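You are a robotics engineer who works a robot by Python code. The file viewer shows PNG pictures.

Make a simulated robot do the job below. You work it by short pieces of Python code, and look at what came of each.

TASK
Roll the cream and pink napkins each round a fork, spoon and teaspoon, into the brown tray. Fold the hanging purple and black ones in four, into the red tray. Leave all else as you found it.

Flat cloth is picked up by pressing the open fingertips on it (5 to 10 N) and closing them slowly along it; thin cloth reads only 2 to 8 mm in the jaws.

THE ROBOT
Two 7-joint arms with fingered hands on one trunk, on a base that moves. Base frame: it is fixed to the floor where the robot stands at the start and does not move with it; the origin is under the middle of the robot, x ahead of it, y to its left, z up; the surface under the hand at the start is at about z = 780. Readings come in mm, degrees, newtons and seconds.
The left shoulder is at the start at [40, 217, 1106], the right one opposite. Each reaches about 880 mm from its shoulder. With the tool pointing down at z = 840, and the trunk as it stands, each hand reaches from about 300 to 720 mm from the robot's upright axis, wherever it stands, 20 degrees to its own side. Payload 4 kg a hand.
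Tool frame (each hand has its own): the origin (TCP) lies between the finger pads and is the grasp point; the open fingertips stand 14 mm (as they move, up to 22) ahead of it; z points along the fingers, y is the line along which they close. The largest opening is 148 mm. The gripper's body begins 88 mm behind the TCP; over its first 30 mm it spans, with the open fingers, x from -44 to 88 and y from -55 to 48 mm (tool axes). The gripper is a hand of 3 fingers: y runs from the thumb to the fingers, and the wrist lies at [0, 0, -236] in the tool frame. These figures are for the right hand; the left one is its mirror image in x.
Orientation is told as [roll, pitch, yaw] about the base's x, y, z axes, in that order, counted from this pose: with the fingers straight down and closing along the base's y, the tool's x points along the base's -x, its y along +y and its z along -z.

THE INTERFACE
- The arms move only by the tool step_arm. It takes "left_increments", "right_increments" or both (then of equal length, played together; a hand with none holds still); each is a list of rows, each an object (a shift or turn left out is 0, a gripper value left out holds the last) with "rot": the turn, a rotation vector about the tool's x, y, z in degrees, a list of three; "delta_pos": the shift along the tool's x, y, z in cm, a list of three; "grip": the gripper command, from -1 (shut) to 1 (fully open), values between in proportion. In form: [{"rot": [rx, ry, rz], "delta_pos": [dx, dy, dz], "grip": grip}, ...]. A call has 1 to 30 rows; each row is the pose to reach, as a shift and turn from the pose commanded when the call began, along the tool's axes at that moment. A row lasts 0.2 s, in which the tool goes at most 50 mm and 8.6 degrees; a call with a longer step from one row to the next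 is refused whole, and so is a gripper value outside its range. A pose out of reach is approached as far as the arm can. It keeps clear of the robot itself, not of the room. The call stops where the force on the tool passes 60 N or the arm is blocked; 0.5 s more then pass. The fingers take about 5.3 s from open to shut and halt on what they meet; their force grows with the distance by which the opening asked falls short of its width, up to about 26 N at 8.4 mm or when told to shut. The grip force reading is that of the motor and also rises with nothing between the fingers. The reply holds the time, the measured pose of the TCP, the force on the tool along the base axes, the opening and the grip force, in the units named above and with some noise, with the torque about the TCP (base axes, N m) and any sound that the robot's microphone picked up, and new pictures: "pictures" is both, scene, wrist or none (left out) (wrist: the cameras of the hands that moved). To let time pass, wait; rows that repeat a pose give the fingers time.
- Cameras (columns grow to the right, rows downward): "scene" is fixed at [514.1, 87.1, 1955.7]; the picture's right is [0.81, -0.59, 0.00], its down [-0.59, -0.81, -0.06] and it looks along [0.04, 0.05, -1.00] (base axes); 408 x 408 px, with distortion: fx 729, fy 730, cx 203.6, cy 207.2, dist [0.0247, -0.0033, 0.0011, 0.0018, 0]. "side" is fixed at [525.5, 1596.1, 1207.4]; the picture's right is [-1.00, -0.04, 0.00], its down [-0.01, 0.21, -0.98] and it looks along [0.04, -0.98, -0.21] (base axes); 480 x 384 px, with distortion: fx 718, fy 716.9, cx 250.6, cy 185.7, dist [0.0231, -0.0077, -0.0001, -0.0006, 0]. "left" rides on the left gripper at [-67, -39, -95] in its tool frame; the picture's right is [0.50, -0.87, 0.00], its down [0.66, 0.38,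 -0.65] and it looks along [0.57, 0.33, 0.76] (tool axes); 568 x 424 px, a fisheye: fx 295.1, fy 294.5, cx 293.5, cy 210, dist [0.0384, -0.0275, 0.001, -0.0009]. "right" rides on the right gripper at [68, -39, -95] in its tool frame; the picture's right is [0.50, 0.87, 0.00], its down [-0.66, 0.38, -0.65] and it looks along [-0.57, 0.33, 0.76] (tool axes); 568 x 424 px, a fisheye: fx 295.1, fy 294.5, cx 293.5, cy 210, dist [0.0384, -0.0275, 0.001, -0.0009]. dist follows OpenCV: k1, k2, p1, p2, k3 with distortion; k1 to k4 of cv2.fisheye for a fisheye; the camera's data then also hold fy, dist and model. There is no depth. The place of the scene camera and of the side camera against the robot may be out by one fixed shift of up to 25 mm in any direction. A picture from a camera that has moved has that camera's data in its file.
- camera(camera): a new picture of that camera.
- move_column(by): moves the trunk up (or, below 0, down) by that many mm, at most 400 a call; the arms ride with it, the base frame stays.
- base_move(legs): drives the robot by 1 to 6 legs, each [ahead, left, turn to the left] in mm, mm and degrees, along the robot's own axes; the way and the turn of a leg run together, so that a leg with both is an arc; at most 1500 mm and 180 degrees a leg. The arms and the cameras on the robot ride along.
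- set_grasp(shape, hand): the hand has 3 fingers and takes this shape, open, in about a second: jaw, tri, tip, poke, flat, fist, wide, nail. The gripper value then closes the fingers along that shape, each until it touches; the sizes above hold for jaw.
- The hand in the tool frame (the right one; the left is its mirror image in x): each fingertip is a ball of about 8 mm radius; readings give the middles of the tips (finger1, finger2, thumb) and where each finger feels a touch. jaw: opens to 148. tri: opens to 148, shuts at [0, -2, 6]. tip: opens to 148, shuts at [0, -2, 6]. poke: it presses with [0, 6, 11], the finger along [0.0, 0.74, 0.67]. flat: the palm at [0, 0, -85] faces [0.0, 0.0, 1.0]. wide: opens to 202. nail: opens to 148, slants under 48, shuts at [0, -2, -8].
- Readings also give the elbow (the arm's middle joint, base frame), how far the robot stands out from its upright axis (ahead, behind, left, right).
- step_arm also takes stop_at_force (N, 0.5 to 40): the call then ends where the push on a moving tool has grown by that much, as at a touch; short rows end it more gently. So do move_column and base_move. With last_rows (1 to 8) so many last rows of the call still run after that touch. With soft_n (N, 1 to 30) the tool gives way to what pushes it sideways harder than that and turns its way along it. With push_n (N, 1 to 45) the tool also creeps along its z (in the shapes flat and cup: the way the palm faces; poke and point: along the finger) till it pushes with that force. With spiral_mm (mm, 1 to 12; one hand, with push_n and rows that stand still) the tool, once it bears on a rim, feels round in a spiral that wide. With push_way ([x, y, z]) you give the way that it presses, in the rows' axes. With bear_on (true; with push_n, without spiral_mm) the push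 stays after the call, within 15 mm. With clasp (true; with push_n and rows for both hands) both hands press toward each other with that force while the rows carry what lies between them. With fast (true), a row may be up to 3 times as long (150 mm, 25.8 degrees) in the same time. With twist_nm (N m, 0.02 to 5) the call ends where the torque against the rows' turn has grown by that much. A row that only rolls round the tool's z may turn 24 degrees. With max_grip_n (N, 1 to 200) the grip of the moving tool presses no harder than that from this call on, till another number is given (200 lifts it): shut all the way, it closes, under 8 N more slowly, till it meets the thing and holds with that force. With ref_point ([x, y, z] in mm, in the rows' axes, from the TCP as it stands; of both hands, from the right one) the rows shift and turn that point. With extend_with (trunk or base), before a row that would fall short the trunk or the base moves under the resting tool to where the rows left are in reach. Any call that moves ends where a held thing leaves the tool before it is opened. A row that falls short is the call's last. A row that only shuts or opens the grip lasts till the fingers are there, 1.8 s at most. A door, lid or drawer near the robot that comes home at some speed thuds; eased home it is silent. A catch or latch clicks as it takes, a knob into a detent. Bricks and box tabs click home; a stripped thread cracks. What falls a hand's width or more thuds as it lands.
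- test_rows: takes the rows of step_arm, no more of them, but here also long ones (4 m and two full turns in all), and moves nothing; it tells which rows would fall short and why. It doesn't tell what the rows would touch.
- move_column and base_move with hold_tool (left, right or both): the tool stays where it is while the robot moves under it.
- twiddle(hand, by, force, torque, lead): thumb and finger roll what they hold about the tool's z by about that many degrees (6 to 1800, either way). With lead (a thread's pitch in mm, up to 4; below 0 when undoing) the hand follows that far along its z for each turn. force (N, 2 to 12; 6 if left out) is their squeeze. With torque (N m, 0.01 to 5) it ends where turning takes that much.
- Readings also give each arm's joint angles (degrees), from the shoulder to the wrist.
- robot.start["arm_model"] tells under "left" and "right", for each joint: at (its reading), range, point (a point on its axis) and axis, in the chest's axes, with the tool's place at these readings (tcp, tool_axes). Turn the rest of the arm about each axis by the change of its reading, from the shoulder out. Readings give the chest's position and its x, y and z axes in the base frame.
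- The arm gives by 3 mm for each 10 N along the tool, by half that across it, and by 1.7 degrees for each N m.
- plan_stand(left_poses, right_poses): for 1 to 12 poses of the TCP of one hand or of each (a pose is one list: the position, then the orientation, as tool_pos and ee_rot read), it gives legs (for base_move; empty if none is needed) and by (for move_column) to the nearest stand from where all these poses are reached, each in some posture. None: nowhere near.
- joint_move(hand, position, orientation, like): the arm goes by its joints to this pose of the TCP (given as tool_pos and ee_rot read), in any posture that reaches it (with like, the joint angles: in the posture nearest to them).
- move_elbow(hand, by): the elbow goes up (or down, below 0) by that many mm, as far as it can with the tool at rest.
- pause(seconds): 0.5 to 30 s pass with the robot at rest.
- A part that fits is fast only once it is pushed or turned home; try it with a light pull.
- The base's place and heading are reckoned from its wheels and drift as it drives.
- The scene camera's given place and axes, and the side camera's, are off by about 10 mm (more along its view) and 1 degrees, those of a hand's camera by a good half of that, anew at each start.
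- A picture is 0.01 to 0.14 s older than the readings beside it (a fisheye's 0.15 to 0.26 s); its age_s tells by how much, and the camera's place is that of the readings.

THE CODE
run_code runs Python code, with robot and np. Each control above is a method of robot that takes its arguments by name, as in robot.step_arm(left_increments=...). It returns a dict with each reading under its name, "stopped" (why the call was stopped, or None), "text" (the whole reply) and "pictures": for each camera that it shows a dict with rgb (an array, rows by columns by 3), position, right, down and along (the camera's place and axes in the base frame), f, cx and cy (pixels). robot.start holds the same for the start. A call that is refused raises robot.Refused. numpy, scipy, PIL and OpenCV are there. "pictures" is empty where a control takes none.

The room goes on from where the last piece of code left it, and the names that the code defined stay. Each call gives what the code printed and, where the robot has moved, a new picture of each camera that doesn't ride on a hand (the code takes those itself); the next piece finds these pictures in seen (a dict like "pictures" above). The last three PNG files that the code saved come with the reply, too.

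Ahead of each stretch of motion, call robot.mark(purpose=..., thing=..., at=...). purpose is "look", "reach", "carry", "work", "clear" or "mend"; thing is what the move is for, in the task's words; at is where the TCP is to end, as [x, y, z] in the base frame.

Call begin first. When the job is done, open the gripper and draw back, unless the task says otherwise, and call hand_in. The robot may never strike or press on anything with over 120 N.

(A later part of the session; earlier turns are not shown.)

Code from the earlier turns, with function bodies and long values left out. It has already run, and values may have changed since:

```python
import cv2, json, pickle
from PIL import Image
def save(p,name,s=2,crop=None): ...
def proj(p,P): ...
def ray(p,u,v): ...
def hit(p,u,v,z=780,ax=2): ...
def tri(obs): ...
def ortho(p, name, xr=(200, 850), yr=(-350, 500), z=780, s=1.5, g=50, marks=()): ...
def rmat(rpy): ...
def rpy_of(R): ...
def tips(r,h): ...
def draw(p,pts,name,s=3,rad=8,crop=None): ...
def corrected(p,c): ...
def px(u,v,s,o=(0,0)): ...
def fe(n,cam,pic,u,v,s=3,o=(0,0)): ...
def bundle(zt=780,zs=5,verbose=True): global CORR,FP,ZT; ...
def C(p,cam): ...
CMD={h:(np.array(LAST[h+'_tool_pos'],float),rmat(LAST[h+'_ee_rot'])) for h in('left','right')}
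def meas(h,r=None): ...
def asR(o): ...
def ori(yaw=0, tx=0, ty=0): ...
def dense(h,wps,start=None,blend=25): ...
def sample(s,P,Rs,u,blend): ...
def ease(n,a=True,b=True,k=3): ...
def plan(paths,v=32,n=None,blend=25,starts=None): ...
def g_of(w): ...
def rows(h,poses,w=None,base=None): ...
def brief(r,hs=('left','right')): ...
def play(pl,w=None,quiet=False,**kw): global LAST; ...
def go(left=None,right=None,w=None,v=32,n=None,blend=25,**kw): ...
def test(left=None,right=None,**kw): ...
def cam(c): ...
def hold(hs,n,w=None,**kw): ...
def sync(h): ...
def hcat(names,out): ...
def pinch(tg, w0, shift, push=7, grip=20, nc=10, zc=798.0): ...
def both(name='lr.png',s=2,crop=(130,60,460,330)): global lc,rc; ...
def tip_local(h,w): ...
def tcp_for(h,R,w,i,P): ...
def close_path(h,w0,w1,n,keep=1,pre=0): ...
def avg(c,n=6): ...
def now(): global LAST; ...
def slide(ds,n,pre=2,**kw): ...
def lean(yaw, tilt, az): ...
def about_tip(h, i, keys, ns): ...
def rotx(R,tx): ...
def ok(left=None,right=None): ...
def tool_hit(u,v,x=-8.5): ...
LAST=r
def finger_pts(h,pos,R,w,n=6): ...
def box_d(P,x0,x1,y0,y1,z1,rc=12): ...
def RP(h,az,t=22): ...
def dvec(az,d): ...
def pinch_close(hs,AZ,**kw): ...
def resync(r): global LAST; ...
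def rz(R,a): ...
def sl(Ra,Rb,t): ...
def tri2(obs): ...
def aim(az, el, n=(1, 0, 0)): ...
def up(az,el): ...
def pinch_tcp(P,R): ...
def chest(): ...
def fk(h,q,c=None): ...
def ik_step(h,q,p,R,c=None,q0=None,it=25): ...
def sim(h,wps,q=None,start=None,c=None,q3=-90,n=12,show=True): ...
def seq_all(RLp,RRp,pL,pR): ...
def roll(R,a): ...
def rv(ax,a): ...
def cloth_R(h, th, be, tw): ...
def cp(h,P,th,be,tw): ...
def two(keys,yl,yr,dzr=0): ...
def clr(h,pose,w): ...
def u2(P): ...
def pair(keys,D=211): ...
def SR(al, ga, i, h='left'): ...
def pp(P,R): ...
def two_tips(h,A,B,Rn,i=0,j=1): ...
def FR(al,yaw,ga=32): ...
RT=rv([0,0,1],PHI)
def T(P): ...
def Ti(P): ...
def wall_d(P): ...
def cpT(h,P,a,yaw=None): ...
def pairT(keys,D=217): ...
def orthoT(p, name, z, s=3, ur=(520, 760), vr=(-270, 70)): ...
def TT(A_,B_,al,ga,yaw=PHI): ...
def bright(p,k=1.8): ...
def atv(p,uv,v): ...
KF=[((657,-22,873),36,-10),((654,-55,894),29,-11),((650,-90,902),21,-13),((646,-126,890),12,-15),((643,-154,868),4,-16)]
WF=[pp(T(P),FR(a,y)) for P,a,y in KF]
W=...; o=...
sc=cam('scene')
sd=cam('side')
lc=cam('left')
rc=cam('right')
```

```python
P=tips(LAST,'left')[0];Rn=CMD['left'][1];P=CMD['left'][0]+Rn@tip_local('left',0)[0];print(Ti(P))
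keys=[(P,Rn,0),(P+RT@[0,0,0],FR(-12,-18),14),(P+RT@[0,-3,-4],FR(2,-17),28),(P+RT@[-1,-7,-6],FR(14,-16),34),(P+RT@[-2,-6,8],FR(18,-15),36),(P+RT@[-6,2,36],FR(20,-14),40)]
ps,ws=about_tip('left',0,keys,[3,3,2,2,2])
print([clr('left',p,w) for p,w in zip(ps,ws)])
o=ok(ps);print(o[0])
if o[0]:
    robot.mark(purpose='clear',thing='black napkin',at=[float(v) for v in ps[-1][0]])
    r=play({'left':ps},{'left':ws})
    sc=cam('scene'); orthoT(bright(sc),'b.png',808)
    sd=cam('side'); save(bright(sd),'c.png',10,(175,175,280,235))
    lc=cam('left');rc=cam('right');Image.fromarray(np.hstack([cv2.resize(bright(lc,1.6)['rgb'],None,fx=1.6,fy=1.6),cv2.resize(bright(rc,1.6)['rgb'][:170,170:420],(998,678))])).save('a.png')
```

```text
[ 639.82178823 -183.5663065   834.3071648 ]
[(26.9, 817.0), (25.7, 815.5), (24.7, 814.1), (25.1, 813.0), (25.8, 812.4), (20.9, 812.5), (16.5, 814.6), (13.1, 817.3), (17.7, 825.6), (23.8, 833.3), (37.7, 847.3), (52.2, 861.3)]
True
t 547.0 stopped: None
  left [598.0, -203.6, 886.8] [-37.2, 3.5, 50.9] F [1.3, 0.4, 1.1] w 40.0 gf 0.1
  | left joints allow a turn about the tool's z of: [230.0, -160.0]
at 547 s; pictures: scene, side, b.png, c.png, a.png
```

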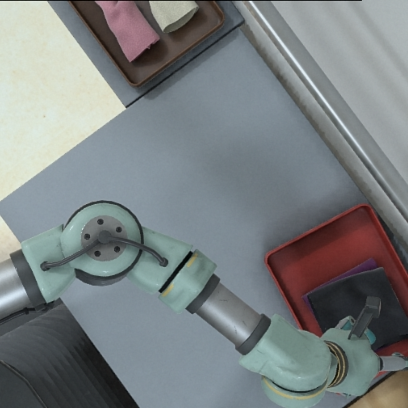

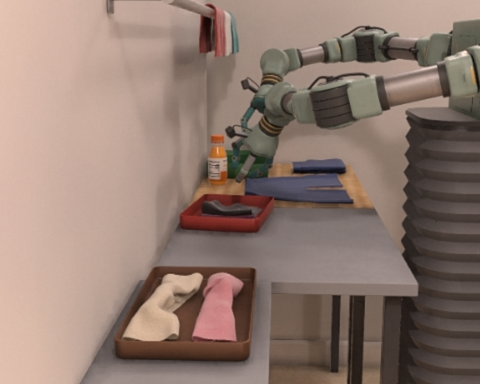

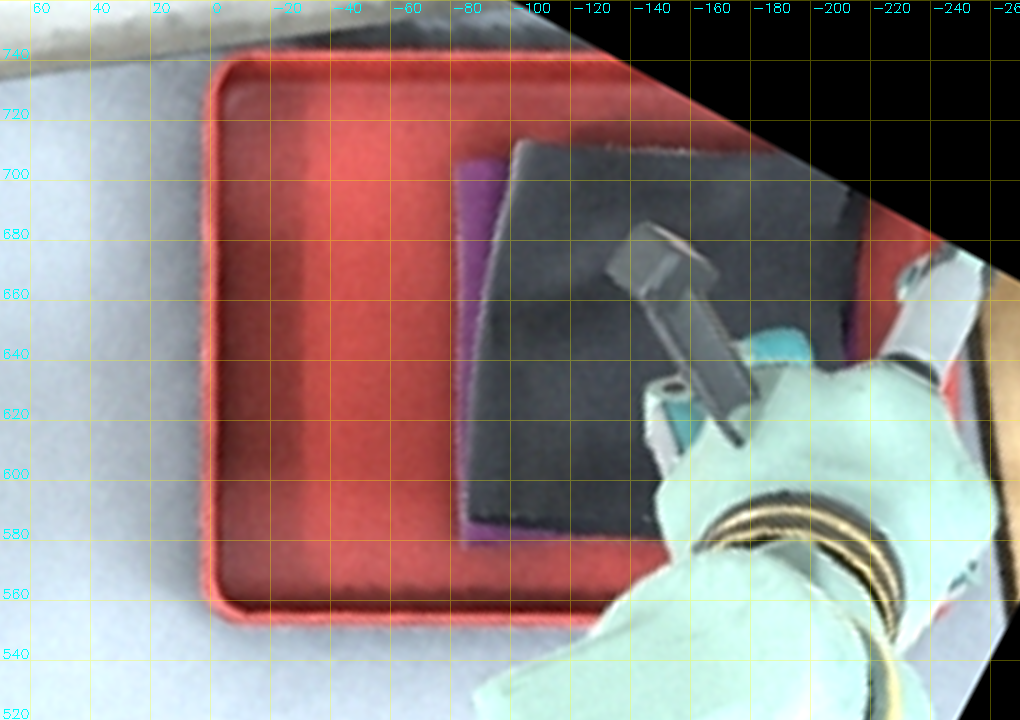

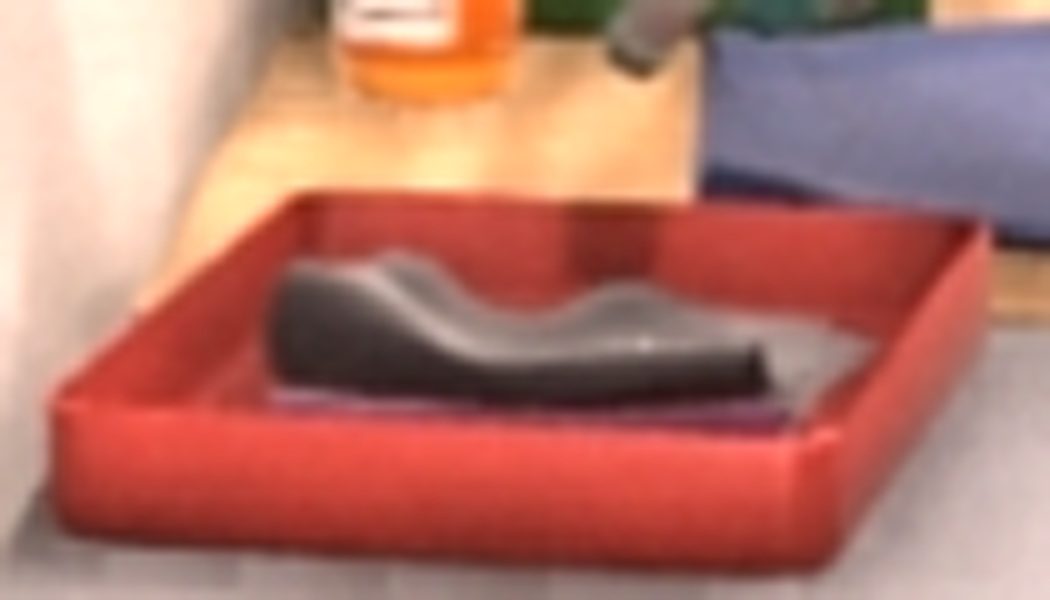

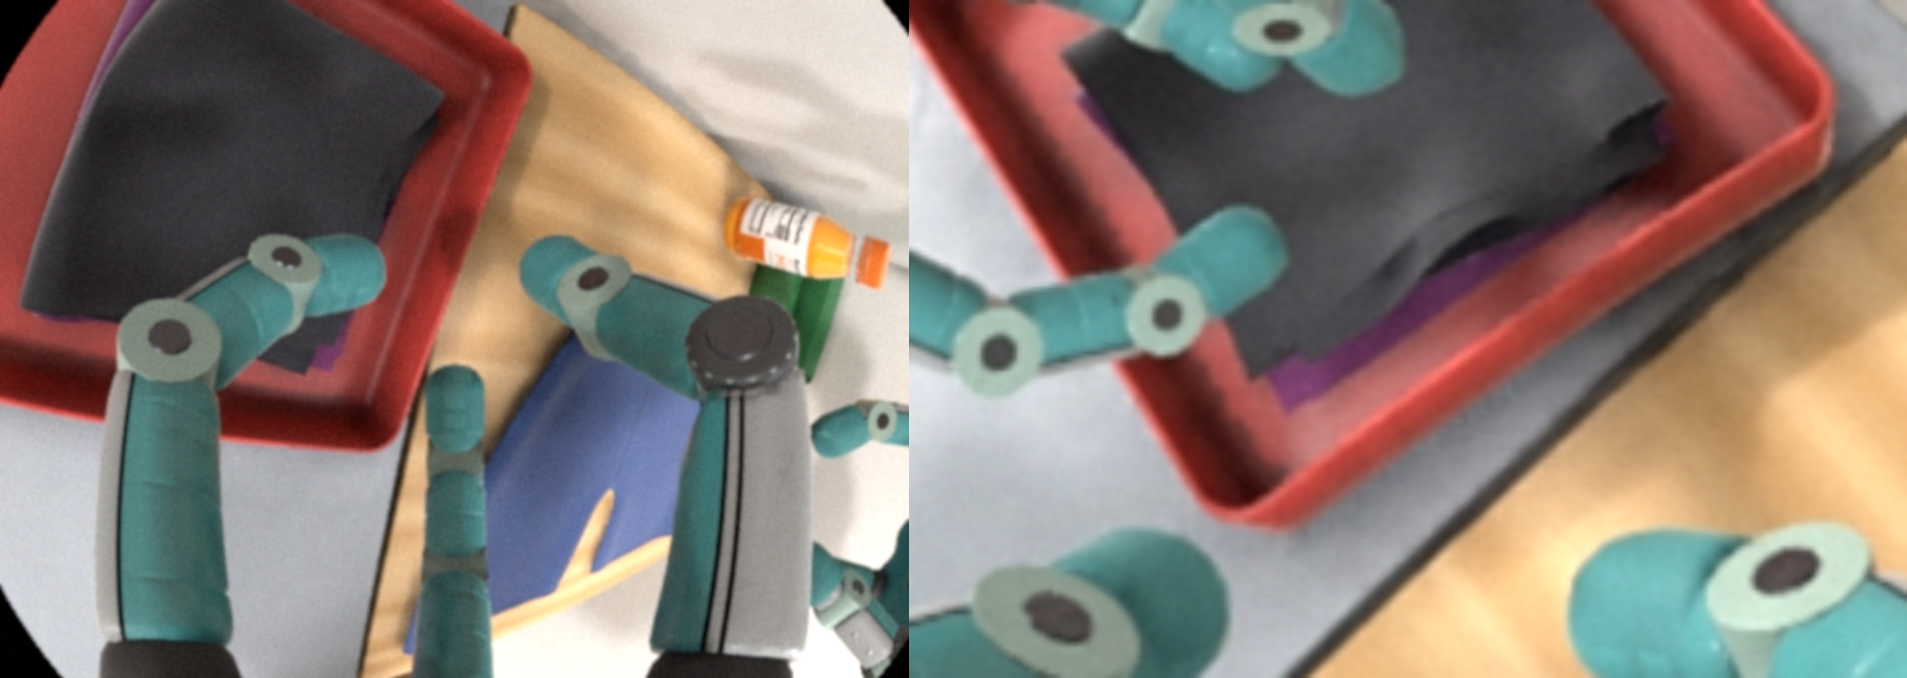

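```python
P=tips(LAST,'left')[0];Rn=CMD['left'][1];Rb=FR(22,-12,26)
keys=[(P,Rn,40),(T([670,-135,862]),FR(21,-13,29),24),(T([695,-112,842]),Rb,12)]
ps,ws=about_tip('left',0,keys,[3,3])
pe=(ps[-1][0]+[0,0,-38],Rb)
print([clr('left',p,w) for p,w in zip(ps,ws)],clr('left',pe,12),Ti(pe[0]+tip_local('left',12)@Rb.T).round(0),(pe[0]+Rb@[-67,-39,-95]).round(0))
o=ok(ps+[pe]);print(o[0])
if o[0]:
    robot.mark(purpose='work',thing='black napkin',at=[float(v) for v in pe[0]])
    r=play({'left':ps},{'left':ws},quiet=True)
    r=slide({'left':[0,0,-38]},9,pre=0,stop_at_force=4)
    print(Ti(tips(LAST,'left')).round(0))
    sd=cam('side'); save(bright(sd),'c.png',10,(175,175,280,235))
    lc=cam('left');save(bright(lc,1.6),'a.png',2)
```

```text
[(61.6, 859.5), (72.7, 856.2), (70.2, 853.0), (59.6, 846.3), (48.9, 839.7), (38.3, 833.0)] (21.0, 795.0) [[ 695. -112.  804.]
 [ 683. -132.  807.]
 [ 705. -130.  817.]] [708. -60. 906.]
True
t 551.3 stopped: None
  left [673.0, -131.9, 814.7] [-33.1, 7.6, 51.2] F [1.2, 0.5, 2.3] w 12.7 gf 0.0
  | left joints allow a turn about the tool's z of: [170.0, -190.0]
[[ 695. -112.  805.]
 [ 683. -132.  808.]
 [ 704. -129.  818.]]
at 551 s; pictures: scene, side, c.png, a.png
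```

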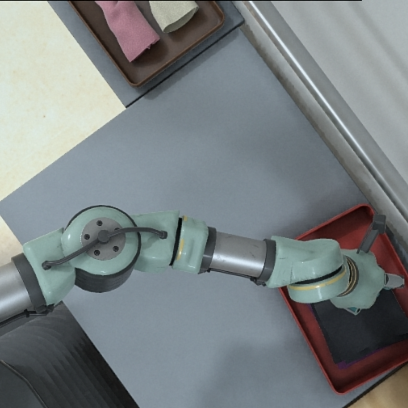

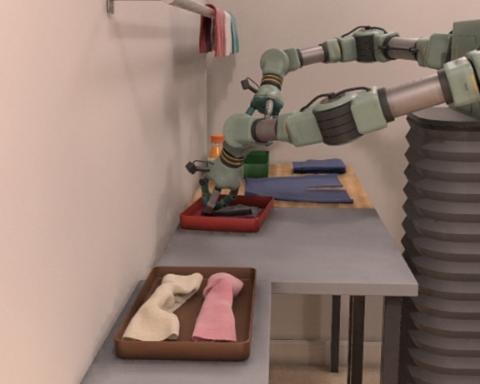

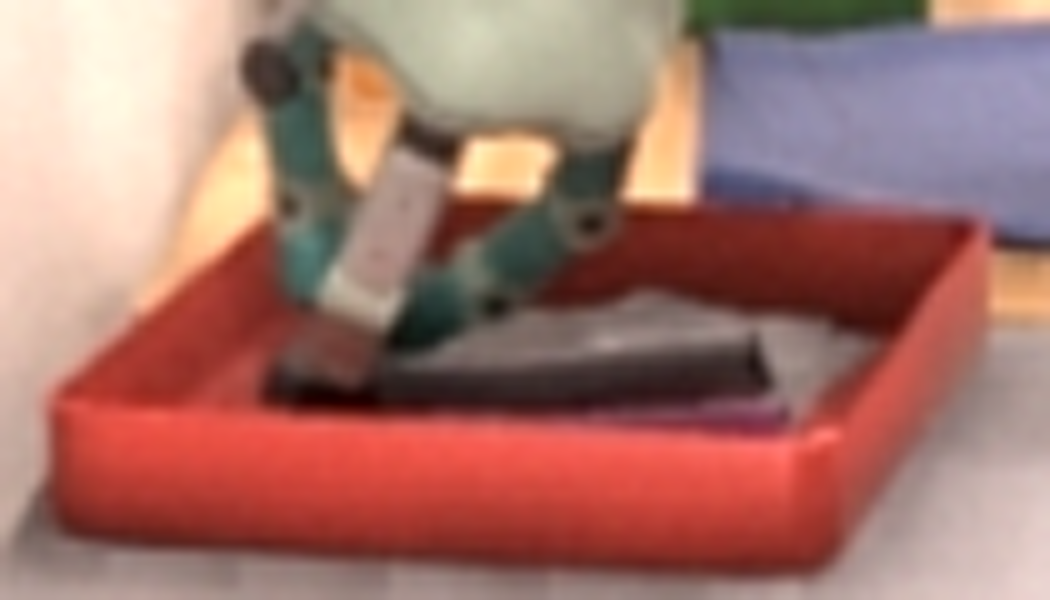

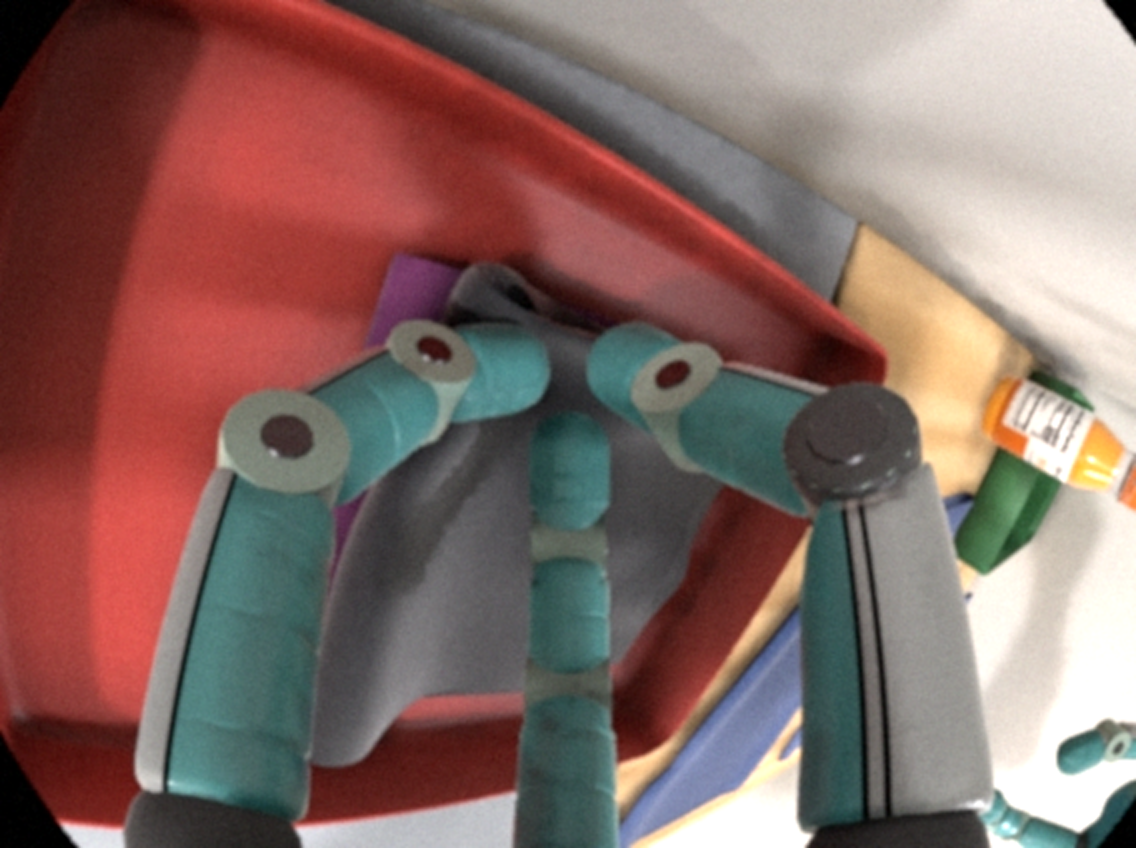

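```python
p,Rn=CMD['left'];Rend=FR(22,0,22)
Lw=[(p+[0,0,48],Rn),(np.array([610,-50,915.]),sl(Rn,Rend,.5)),(np.array([500,150,975.]),Rend)]
pl=plan({'left':Lw},30,None,15);n=len(pl['left']);ws=[12,12,12]+list(np.minimum(148,12+np.arange(1,n-2)*9))
o=ok(Lw);print(o[0],n,ws[-1])
if o[0]:
    robot.mark(purpose='clear',thing='black napkin',at=[500,150,975])
    r=play(pl,{'left':ws})
    sc=cam('scene'); orthoT(bright(sc,1.6),'b.png',805)
    sd=cam('side'); save(bright(sd,1.6),'c.png',10,(175,175,280,235))
    rc=cam('right');save(bright(rc,1.6),'a.png',4,(170,0,420,170))
```

```text
True 17 138
t 556.1 stopped: None
  left [500.8, 153.1, 972.2] [-29.4, 9.7, 62.1] F [1.0, 0.4, 1.4] w 137.3 gf 0.0
  | left joints allow a turn about the tool's z of: [230.0, -180.0]
at 556 s; pictures: scene, side, b.png, c.png, a.png
```

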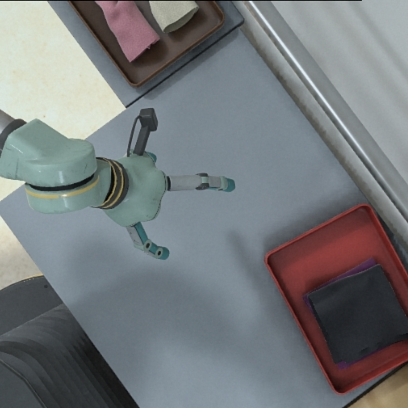

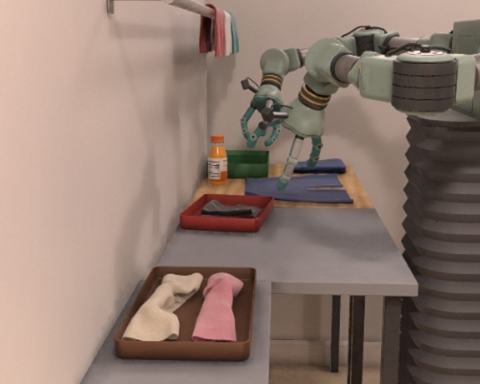

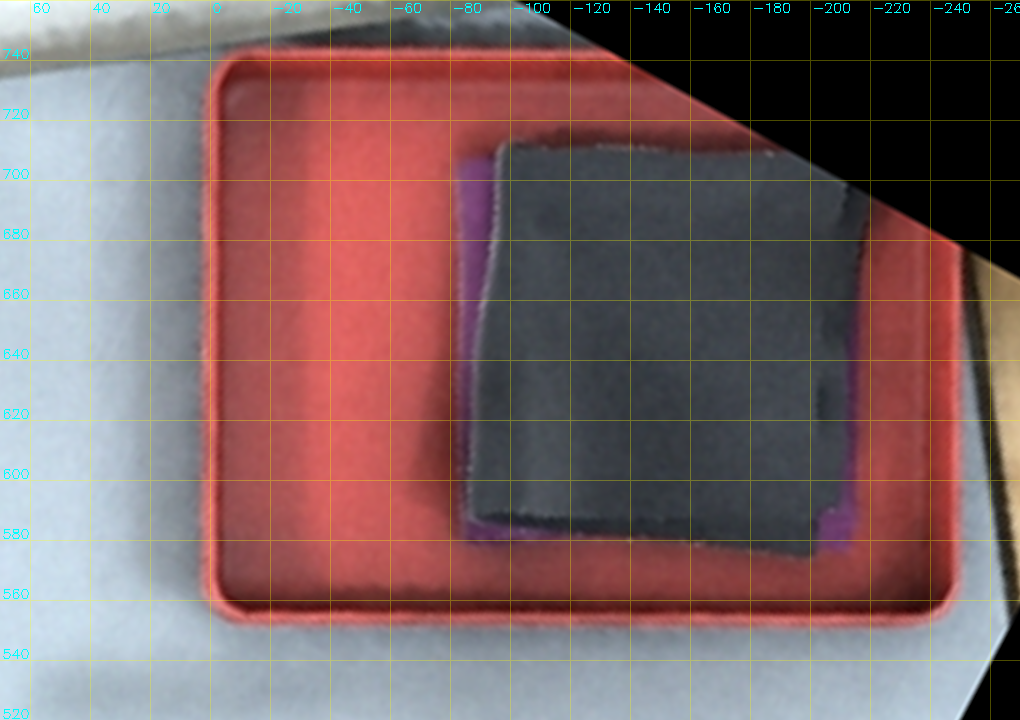

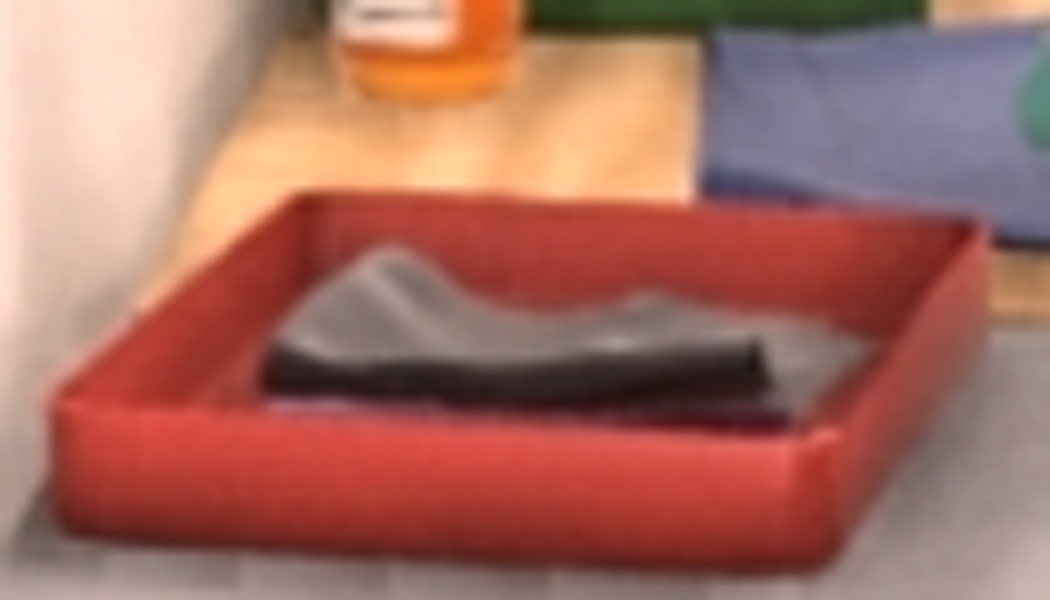

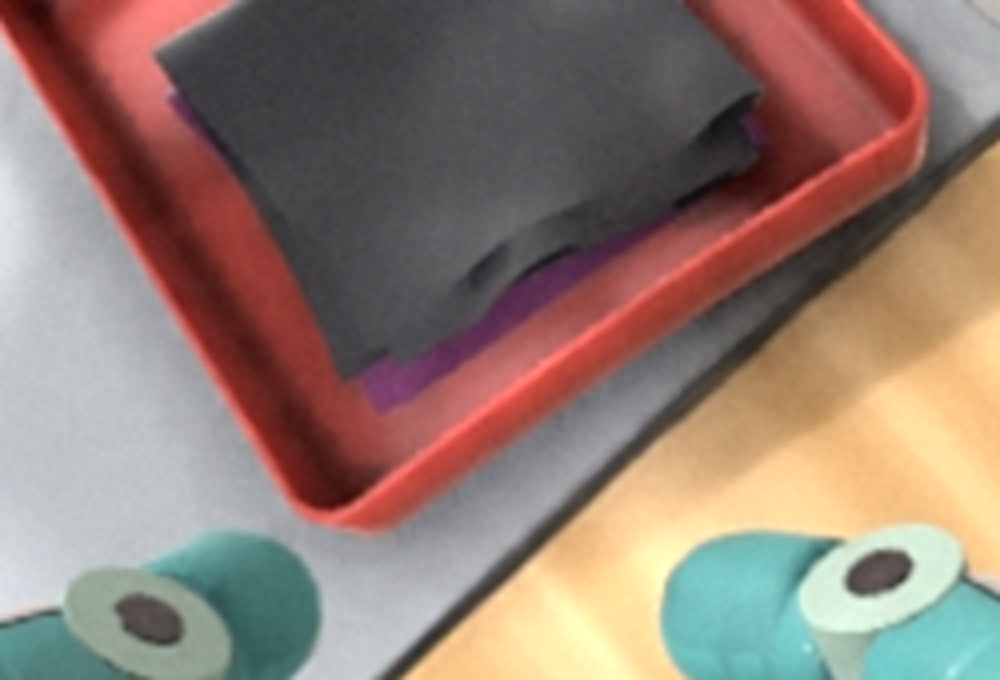

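```python
Rw=[(np.array([480,-300,990.]),CMD['right'][1])]
pl=plan({'right':Rw},30,10,15);print(ok(None,Rw)[0])
robot.mark(purpose='clear',thing='black napkin',at=[480,-300,990])
r=play(pl,{'right':list(np.linspace(52,140,10))})
sd=cam('side');sc=cam('scene');rc=cam('right');lc=cam('left')
save(sd,'c.png',6,(105,255,275,365))
Image.fromarray(np.hstack([cv2.resize(lc['rgb'],None,fx=1.5,fy=1.5),cv2.resize(rc['rgb'],None,fx=1.5,fy=1.5)])).save('a.png')
s0=robot.start['pictures']
Image.fromarray(np.hstack([cv2.resize(s0['side']['rgb'],None,fx=1.8,fy=1.8),cv2.resize(sd['rgb'],None,fx=1.8,fy=1.8)])).save('b.png')
```

```text
True
t 558.8 stopped: None
  right [479.3, -299.8, 989.7] [-32.5, 17.1, -172.2] F [2.7, -0.1, -1.5] w 139.4 gf 0.0
  | right joints allow a turn about the tool's z of: [280.0, -70.0]
at 559 s; pictures: scene, side, c.png, a.png, b.png
```

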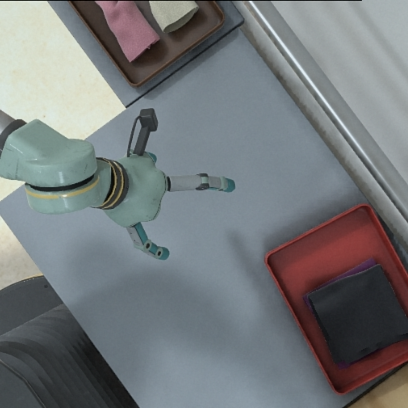

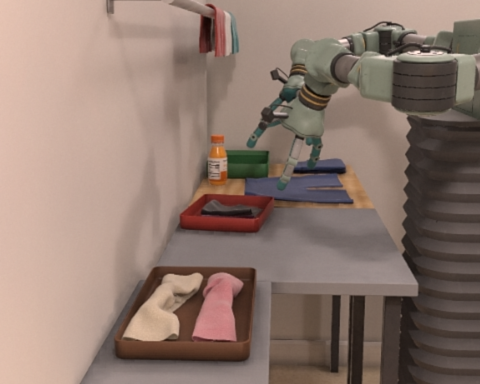

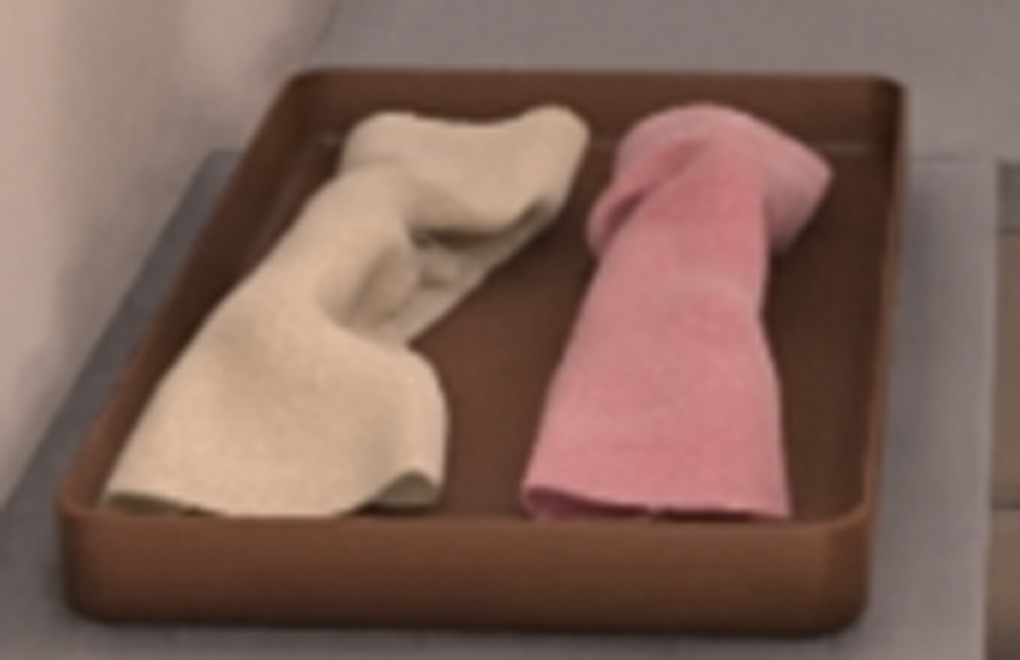

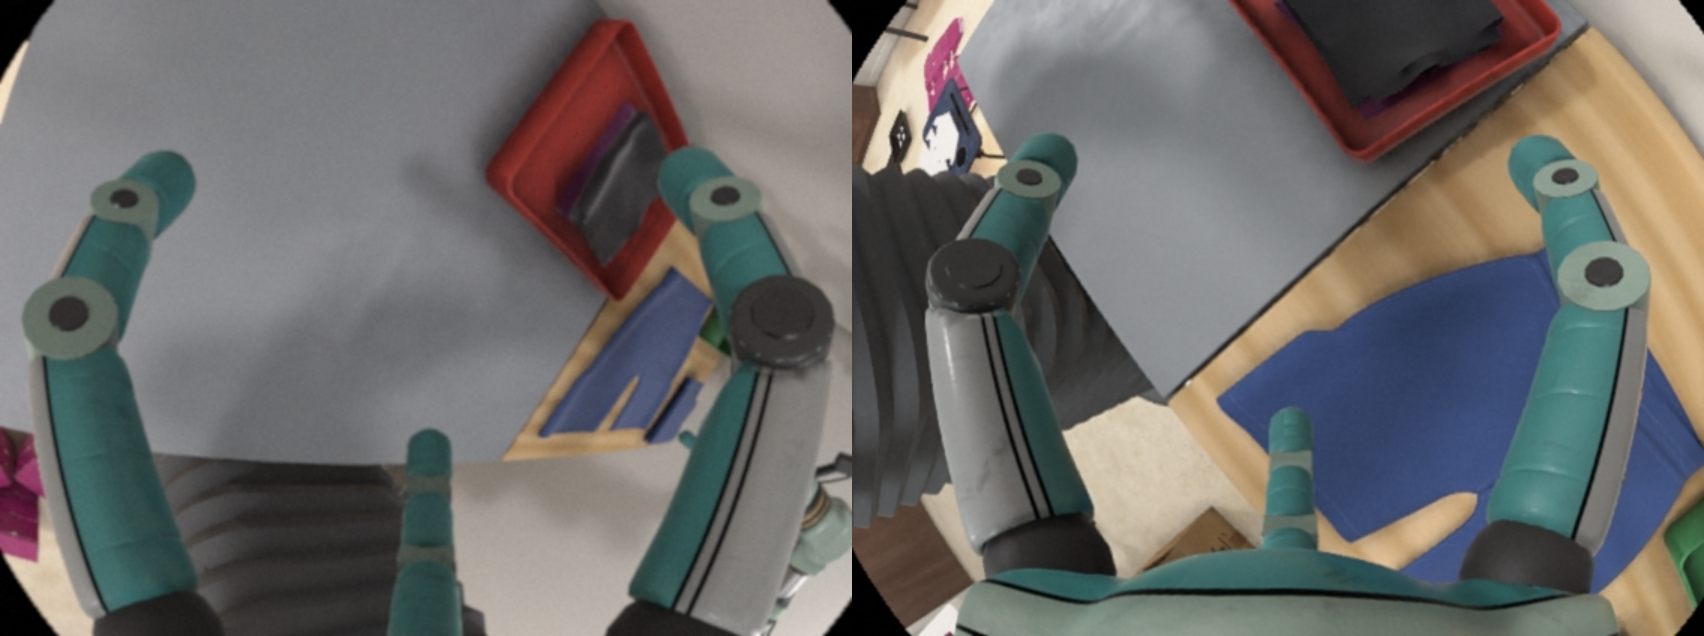

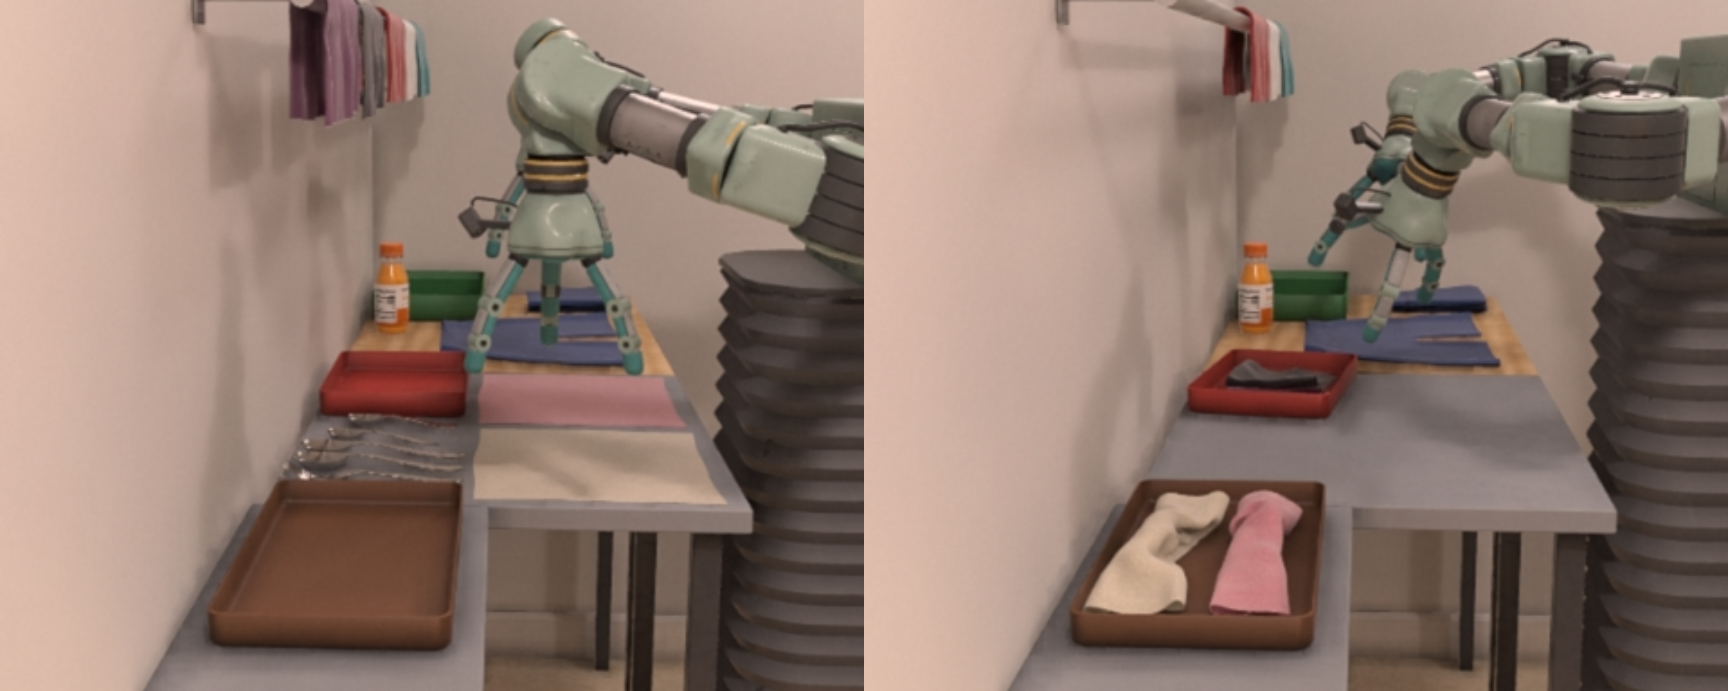

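Request:
hand_in()

```text
Handed in.
```

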